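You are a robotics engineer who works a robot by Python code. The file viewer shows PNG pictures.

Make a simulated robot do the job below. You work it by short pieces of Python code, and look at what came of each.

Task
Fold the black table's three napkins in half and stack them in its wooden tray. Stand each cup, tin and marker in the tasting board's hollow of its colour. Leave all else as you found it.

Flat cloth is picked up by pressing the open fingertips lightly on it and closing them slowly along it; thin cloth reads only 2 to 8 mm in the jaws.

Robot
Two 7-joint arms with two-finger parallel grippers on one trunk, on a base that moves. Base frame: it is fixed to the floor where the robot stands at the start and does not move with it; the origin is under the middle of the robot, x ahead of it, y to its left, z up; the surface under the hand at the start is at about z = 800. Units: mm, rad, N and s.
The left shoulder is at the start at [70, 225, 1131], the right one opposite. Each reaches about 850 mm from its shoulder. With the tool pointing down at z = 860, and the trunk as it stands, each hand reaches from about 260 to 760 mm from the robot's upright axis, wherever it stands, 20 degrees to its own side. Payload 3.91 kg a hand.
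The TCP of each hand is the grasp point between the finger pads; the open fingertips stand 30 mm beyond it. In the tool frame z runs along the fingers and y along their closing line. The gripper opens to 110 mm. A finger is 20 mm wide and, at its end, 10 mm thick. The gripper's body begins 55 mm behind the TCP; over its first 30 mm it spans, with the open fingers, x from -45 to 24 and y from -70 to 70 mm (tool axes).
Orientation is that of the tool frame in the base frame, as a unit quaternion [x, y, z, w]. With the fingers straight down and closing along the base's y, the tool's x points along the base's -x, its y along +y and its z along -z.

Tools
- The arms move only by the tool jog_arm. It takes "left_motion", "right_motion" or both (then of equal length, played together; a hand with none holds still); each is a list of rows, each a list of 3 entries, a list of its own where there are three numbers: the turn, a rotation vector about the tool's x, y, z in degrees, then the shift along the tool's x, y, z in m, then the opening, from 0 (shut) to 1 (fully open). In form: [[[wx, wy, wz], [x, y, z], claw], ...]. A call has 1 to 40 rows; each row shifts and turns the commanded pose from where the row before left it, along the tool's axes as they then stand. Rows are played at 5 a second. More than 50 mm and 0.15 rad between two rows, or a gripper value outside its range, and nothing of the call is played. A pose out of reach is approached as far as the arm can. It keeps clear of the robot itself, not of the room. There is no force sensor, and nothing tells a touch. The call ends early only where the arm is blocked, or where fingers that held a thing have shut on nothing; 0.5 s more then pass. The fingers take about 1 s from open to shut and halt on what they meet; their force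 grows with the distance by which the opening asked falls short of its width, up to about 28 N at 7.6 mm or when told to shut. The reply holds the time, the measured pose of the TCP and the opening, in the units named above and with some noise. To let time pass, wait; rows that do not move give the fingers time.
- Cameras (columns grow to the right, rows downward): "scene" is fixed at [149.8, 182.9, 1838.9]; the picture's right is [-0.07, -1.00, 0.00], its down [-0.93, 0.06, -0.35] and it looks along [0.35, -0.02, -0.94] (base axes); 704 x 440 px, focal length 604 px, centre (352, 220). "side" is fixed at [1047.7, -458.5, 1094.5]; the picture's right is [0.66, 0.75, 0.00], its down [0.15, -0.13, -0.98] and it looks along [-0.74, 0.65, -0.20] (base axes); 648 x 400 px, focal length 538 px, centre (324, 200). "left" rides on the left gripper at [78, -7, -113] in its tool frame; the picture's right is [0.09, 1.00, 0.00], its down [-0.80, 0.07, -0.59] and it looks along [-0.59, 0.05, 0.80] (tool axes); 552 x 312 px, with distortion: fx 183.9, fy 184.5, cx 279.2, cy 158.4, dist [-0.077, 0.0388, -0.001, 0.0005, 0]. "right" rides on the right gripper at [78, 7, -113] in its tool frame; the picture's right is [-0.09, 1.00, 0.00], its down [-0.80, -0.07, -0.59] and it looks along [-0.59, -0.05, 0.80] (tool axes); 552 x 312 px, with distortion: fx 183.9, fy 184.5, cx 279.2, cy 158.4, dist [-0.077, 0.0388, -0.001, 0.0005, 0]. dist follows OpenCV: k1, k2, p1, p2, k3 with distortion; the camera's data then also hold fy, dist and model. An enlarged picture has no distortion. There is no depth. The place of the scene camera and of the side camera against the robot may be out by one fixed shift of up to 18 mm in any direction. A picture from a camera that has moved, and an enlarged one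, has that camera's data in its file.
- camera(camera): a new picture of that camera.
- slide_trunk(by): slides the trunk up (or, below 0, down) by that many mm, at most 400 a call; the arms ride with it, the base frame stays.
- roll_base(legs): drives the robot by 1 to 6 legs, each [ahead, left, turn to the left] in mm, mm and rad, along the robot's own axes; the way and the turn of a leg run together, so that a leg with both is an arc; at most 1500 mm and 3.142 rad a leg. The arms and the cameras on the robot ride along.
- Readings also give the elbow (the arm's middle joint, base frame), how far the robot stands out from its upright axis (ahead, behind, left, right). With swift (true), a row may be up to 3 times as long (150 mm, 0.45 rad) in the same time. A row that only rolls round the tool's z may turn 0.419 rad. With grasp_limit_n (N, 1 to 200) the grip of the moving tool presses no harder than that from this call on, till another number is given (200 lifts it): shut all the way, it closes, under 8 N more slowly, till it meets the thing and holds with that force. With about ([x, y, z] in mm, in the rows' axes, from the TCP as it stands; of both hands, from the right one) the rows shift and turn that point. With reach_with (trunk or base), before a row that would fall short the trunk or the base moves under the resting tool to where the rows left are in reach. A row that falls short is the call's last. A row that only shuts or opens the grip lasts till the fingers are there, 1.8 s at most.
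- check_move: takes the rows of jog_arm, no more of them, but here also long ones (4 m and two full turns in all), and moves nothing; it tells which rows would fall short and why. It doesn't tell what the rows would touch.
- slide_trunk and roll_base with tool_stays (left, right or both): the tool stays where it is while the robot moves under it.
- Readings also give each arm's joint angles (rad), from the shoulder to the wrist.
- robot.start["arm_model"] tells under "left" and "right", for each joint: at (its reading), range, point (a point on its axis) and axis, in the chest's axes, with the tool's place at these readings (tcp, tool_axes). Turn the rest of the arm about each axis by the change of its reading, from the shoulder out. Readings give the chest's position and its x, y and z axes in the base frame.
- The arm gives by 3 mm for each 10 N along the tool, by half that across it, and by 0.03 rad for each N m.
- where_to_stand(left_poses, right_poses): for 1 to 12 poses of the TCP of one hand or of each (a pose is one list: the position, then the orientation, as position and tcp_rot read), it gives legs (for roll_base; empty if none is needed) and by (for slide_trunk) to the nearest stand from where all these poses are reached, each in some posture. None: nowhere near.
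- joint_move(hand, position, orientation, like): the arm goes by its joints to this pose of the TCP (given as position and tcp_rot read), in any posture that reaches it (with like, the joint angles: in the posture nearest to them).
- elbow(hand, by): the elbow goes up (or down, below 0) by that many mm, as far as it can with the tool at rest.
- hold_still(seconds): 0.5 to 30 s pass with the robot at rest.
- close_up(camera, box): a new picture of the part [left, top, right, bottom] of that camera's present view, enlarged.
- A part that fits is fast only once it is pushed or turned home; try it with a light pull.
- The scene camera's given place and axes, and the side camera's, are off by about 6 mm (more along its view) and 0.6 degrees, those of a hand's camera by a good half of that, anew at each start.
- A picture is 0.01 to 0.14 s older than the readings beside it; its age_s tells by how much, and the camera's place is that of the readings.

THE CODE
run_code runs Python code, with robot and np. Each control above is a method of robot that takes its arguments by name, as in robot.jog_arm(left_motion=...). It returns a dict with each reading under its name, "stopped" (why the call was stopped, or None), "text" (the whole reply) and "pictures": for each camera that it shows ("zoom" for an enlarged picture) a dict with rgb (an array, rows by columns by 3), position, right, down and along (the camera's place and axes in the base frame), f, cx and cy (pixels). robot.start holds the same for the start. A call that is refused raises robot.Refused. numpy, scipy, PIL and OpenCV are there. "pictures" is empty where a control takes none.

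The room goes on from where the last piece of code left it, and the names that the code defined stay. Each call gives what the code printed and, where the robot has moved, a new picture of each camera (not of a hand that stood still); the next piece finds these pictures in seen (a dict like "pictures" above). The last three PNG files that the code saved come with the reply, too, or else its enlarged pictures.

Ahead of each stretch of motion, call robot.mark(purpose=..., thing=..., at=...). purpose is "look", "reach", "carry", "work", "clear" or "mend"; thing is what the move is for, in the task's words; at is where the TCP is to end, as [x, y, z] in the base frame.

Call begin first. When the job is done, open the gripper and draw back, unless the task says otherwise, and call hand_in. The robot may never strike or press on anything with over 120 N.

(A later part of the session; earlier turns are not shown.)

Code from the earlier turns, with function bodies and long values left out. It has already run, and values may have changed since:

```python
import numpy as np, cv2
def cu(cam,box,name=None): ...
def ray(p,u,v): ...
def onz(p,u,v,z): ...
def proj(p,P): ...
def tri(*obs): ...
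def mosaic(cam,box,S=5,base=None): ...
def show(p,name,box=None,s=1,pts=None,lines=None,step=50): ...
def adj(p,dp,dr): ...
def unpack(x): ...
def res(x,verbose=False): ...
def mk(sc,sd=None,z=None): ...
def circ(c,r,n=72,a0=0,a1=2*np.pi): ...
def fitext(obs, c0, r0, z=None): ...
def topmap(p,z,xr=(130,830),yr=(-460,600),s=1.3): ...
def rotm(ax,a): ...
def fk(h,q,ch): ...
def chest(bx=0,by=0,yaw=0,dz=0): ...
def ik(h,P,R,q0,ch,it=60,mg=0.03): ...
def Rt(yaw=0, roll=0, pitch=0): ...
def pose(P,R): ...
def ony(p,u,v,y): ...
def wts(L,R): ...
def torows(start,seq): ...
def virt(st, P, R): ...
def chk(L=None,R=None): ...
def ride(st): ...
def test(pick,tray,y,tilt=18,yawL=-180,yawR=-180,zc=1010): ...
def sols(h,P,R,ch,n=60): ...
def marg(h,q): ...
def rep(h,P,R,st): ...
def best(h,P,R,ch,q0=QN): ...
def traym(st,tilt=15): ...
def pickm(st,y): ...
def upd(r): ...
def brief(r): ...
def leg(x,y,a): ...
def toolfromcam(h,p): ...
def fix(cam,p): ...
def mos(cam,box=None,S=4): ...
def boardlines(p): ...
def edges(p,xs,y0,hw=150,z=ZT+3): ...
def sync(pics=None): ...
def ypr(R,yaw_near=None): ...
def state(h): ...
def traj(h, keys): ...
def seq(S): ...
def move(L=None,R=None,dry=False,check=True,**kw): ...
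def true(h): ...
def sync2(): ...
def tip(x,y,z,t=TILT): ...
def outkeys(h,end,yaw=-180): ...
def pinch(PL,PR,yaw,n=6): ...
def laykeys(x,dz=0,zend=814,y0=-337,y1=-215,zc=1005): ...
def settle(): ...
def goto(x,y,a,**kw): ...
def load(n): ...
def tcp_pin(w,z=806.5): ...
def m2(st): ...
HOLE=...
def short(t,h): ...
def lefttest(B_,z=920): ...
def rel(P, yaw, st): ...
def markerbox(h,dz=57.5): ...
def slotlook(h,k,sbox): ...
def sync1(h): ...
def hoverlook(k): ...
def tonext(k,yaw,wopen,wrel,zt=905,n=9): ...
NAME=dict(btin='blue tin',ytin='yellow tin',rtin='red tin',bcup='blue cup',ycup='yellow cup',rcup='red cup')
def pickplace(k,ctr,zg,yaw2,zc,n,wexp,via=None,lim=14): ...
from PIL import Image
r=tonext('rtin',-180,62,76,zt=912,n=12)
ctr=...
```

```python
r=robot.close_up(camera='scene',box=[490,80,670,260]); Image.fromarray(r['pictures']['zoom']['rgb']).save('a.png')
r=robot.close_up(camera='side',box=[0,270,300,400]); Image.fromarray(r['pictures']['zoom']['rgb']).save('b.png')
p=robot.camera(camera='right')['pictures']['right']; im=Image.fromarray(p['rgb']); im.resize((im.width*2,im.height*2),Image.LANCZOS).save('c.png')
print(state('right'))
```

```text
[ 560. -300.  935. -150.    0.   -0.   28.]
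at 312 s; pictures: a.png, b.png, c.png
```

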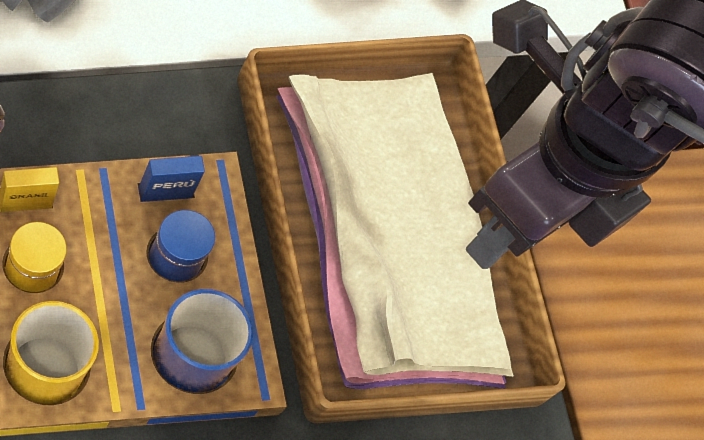

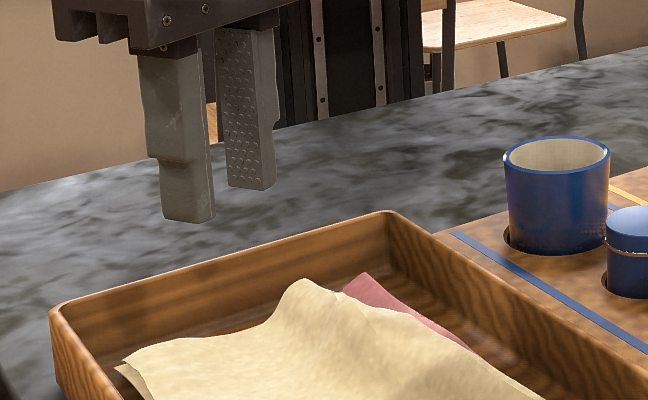

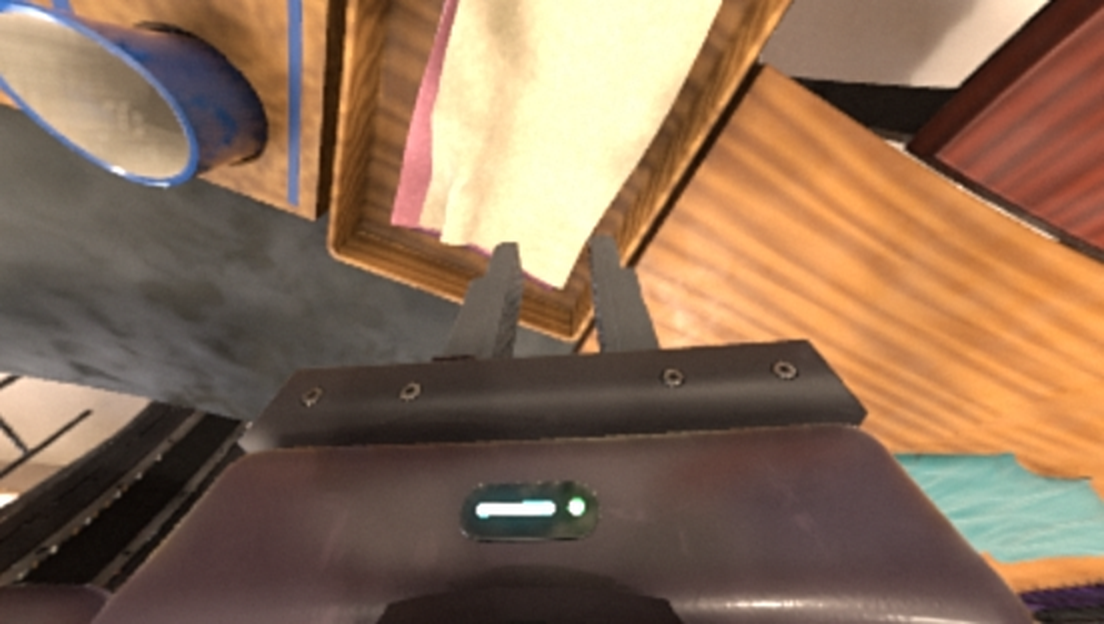

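```python
ps=mos('scene',[530,180,640,255],8); show(ps,'a.png')
pd=mos('side',[40,330,230,400],6); show(pd,'b.png')
pr=mos('right',[180,20,330,160],6); show(pr,'c.png')
```

```text
at 312 s; pictures: a.png, b.png, c.png
```

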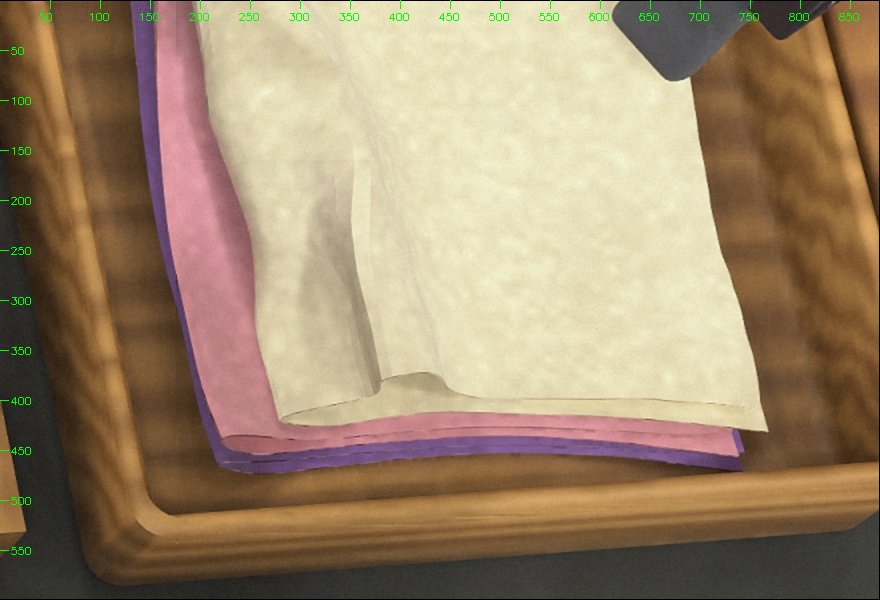

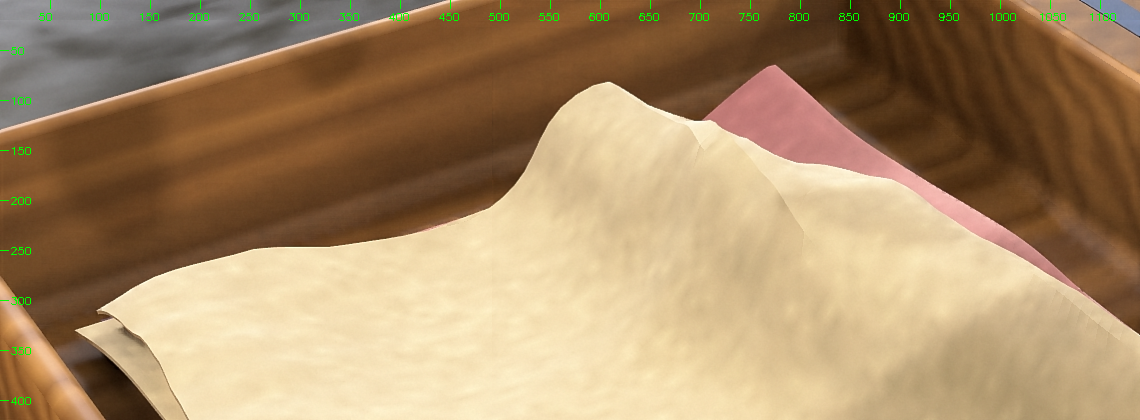

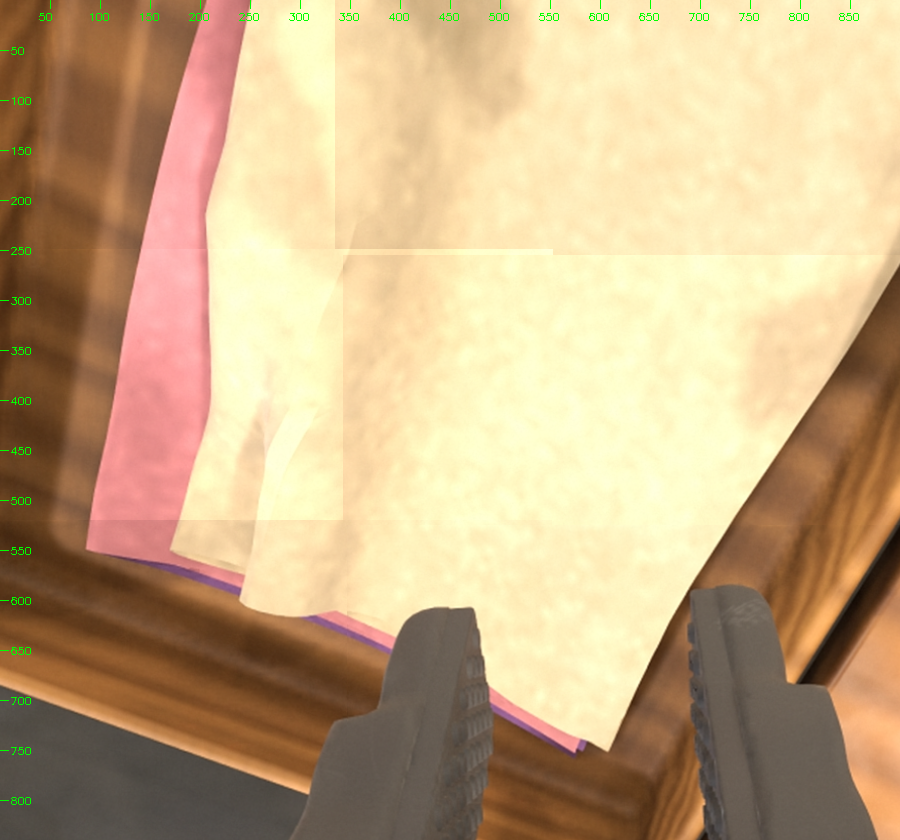

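```python
sync1('left'); s=state('left')
KL=[(1,dict(w=58)),(3,{}),(4,dict(z=908)),(2,dict(x=s[0]-6,y=s[1]+8,z=924)),(8,dict(x=470,y=260,z=930,w=110))]
KR=[(8,{}),(10,dict(x=450,y=-270,z=930,w=110))]
move(L=KL,R=KR,dry=True)
```

```text
left_motion 18 rows, max step 31.1 mm 0.000 rad
right_motion 18 rows, max step 16.9 mm 0.000 rad
CHECK every row is in reach
at 312 s; pictures: scene, side
```

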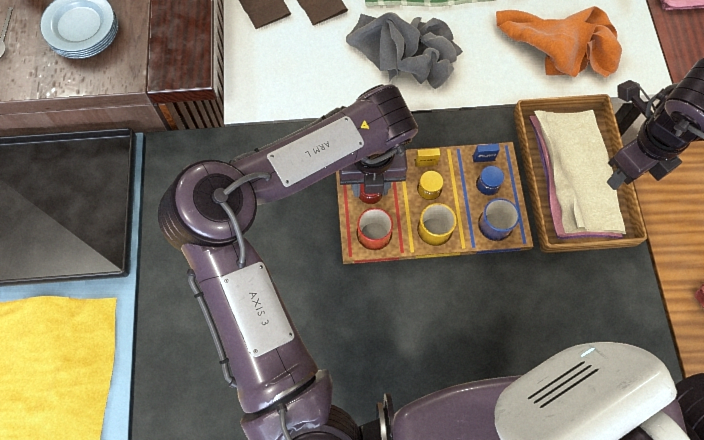

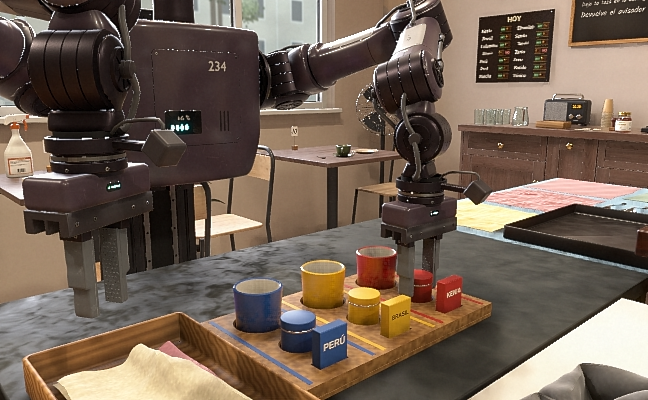

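```python
robot.mark(purpose='clear',thing=NAME['rtin'],at=[470.,260.,930.])
r=move(L=KL,R=KR)
pS=mos('scene',[320,85,670,275],4); pD=mos('side',[0,230,520,400],3)
L1=[];L2=[]
for k,zt,rad in (('rcup',867.4,30.9),('ycup',867.4,30.9),('bcup',867.4,30.9),('rtin',852.8,20.5),('ytin',852.8,20.5),('btin',852.8,20.5)):
    c=circ([*HOLE[k],zt],rad); L1.append(proj(pS,c)); L2.append(proj(pD,c))
show(pS,'a.png',lines=L1,step=0); show(pD,'b.png',lines=L2,step=0)
```

```text
left_motion 18 rows, max step 31.1 mm 0.000 rad
right_motion 18 rows, max step 16.9 mm 0.000 rad
t 316.9 stopped None base [73.1, -1.6, -0.0] chest z 1129.6
  left [470.2, 260.3, 929.6] [1.0, -0.001, 0.001, 0.001] w 107.9 q [2.334, 1.035, -2.227, 2.173, -1.381, 0.311, -0.527] | err [ 0.2  0.3 -0.4]
  right [447.2, -269.8, 930.5] [0.965, 0.261, 0.003, -0.001] w 110.0 q [2.346, 1.127, -2.199, 2.255, -1.438, 0.29, -1.051] | err [-2.8  0.2  0.5]
at 317 s; pictures: scene, right, left, side, a.png, b.png
```

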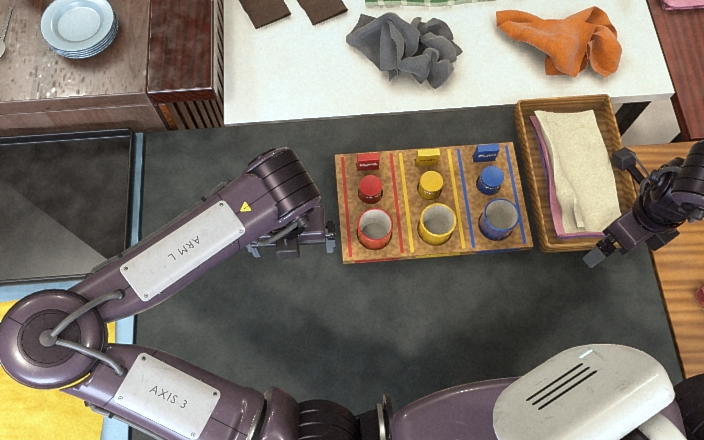

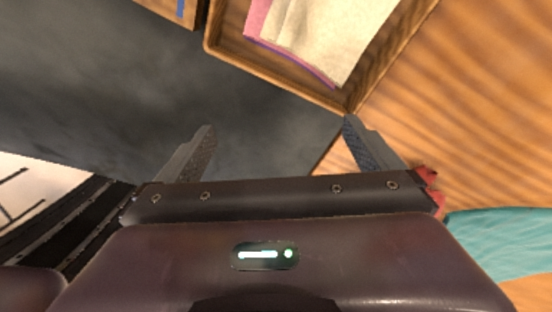

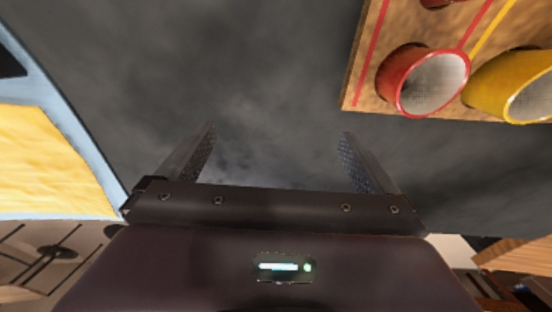

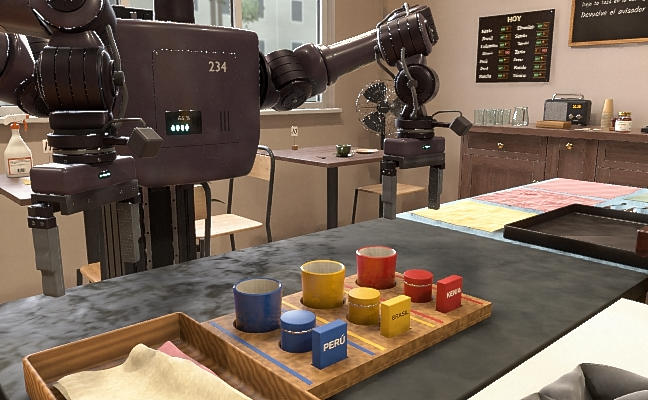

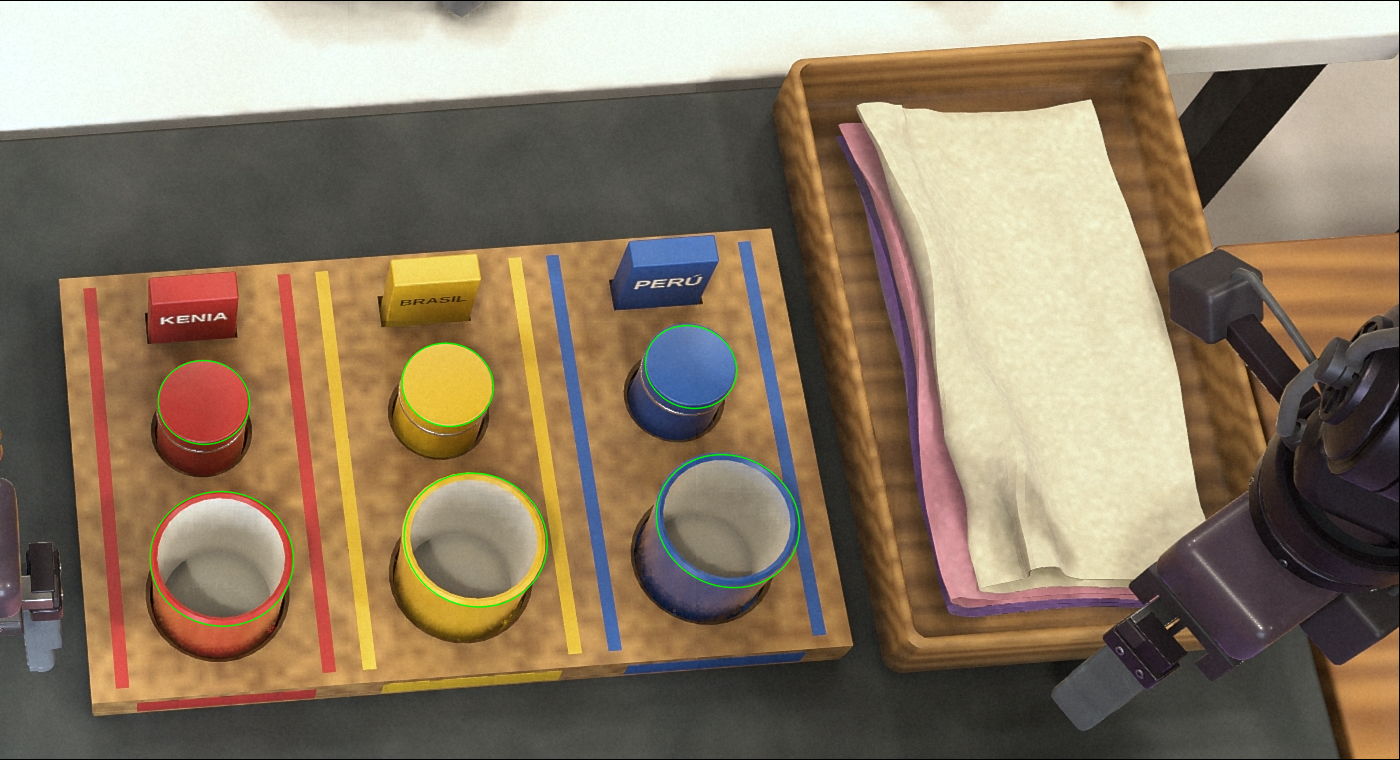

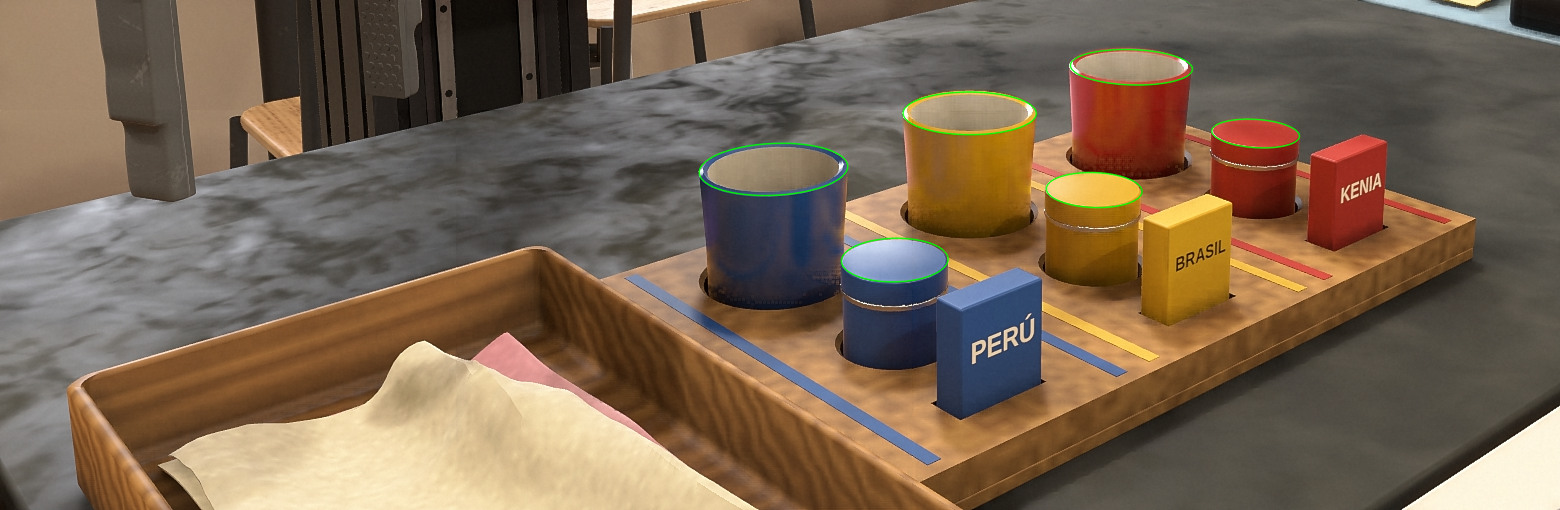

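```python
for c,n in (('scene','a.png'),('side','b.png')):
    a=robot.start['pictures'][c]; b=robot.camera(camera=c)['pictures'][c]
    print(c,a['position'],b['position'])
    im=Image.fromarray(np.concatenate([a['rgb'],b['rgb']],0)); im.resize((int(im.width*1.6),int(im.height*1.6)),Image.LANCZOS).save(n)
```

```text
scene [ 149.8  182.9 1838.9] [ 149.8  182.9 1838.9]
side [1047.7 -458.5 1094.5] [1047.7 -458.5 1094.5]
at 317 s; pictures: a.png, b.png
```

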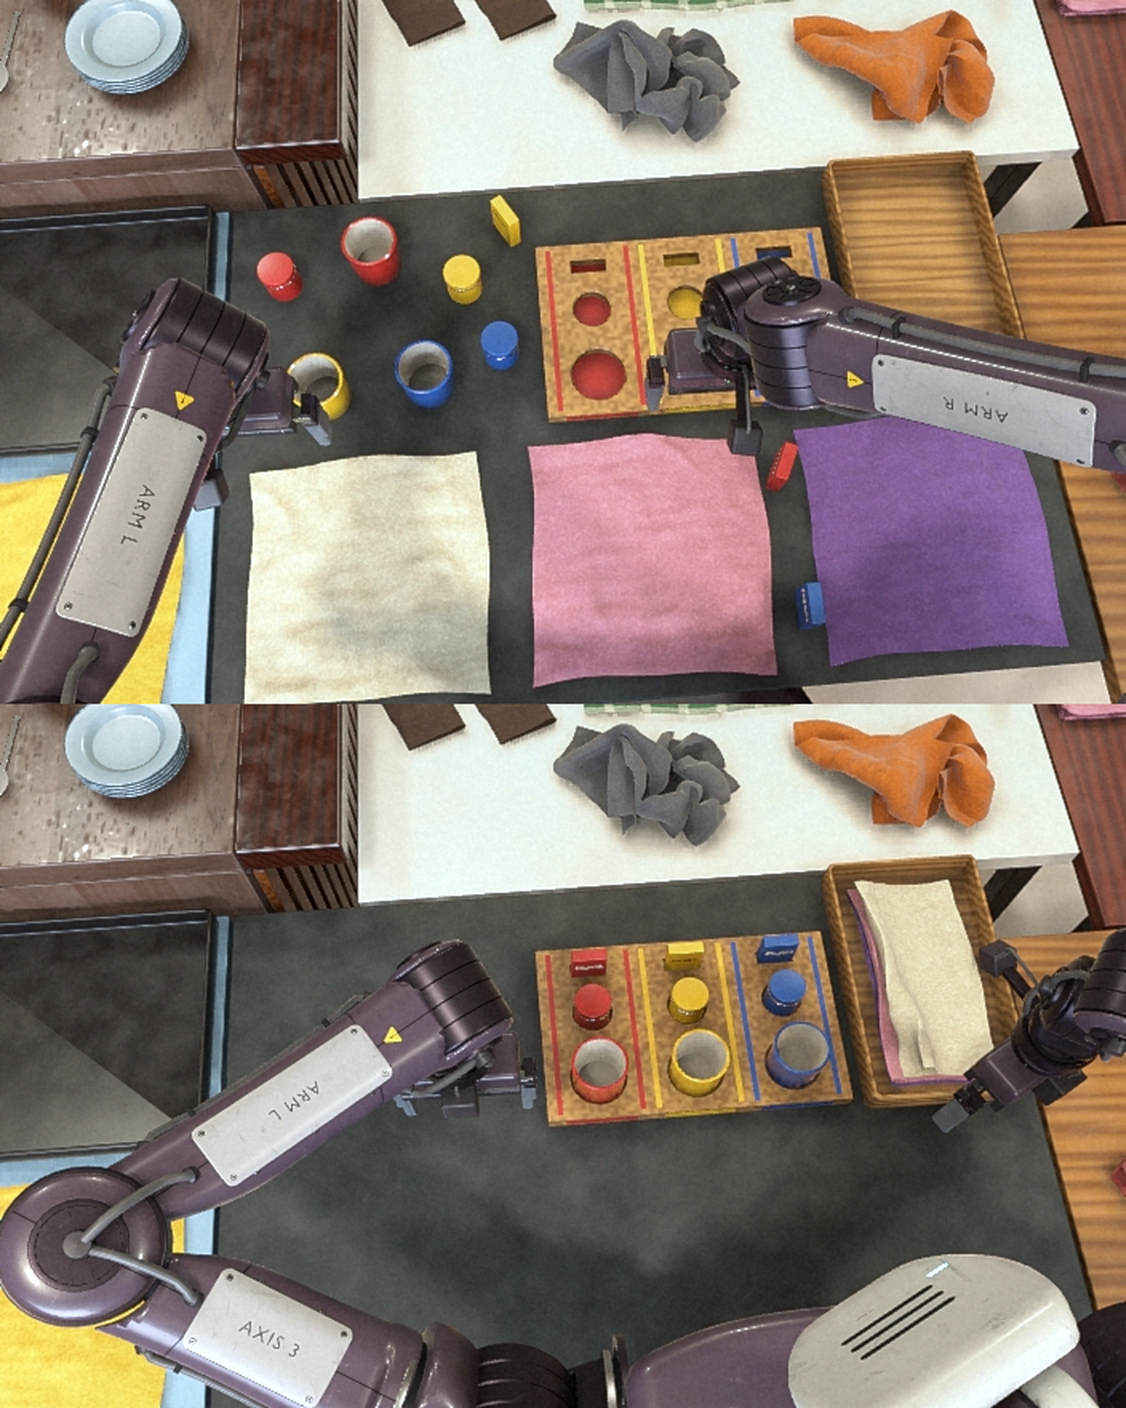

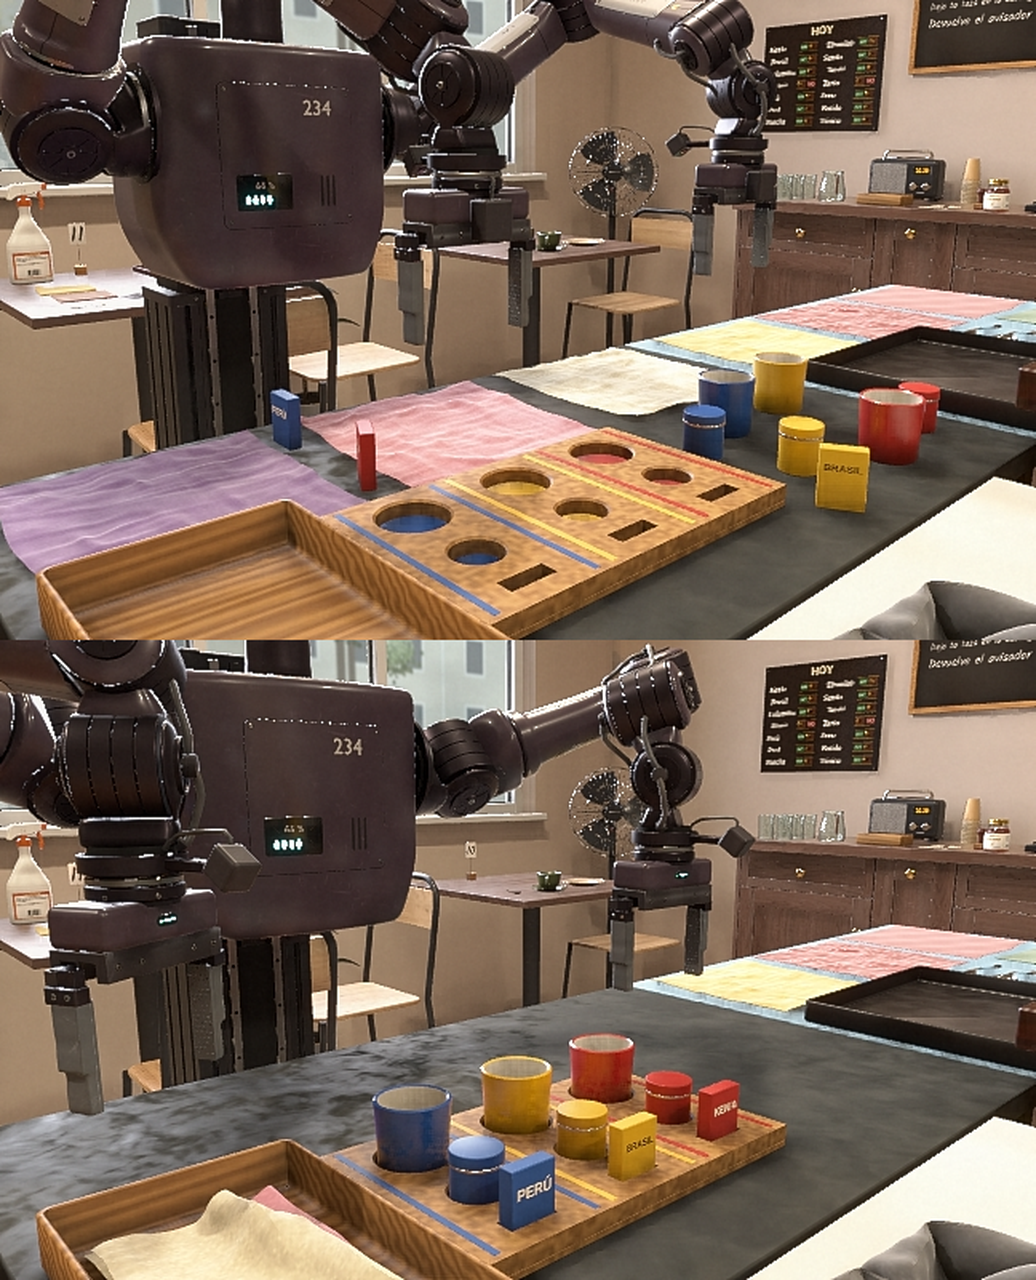

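Request:
hand_in()

```text
Handed in.
```

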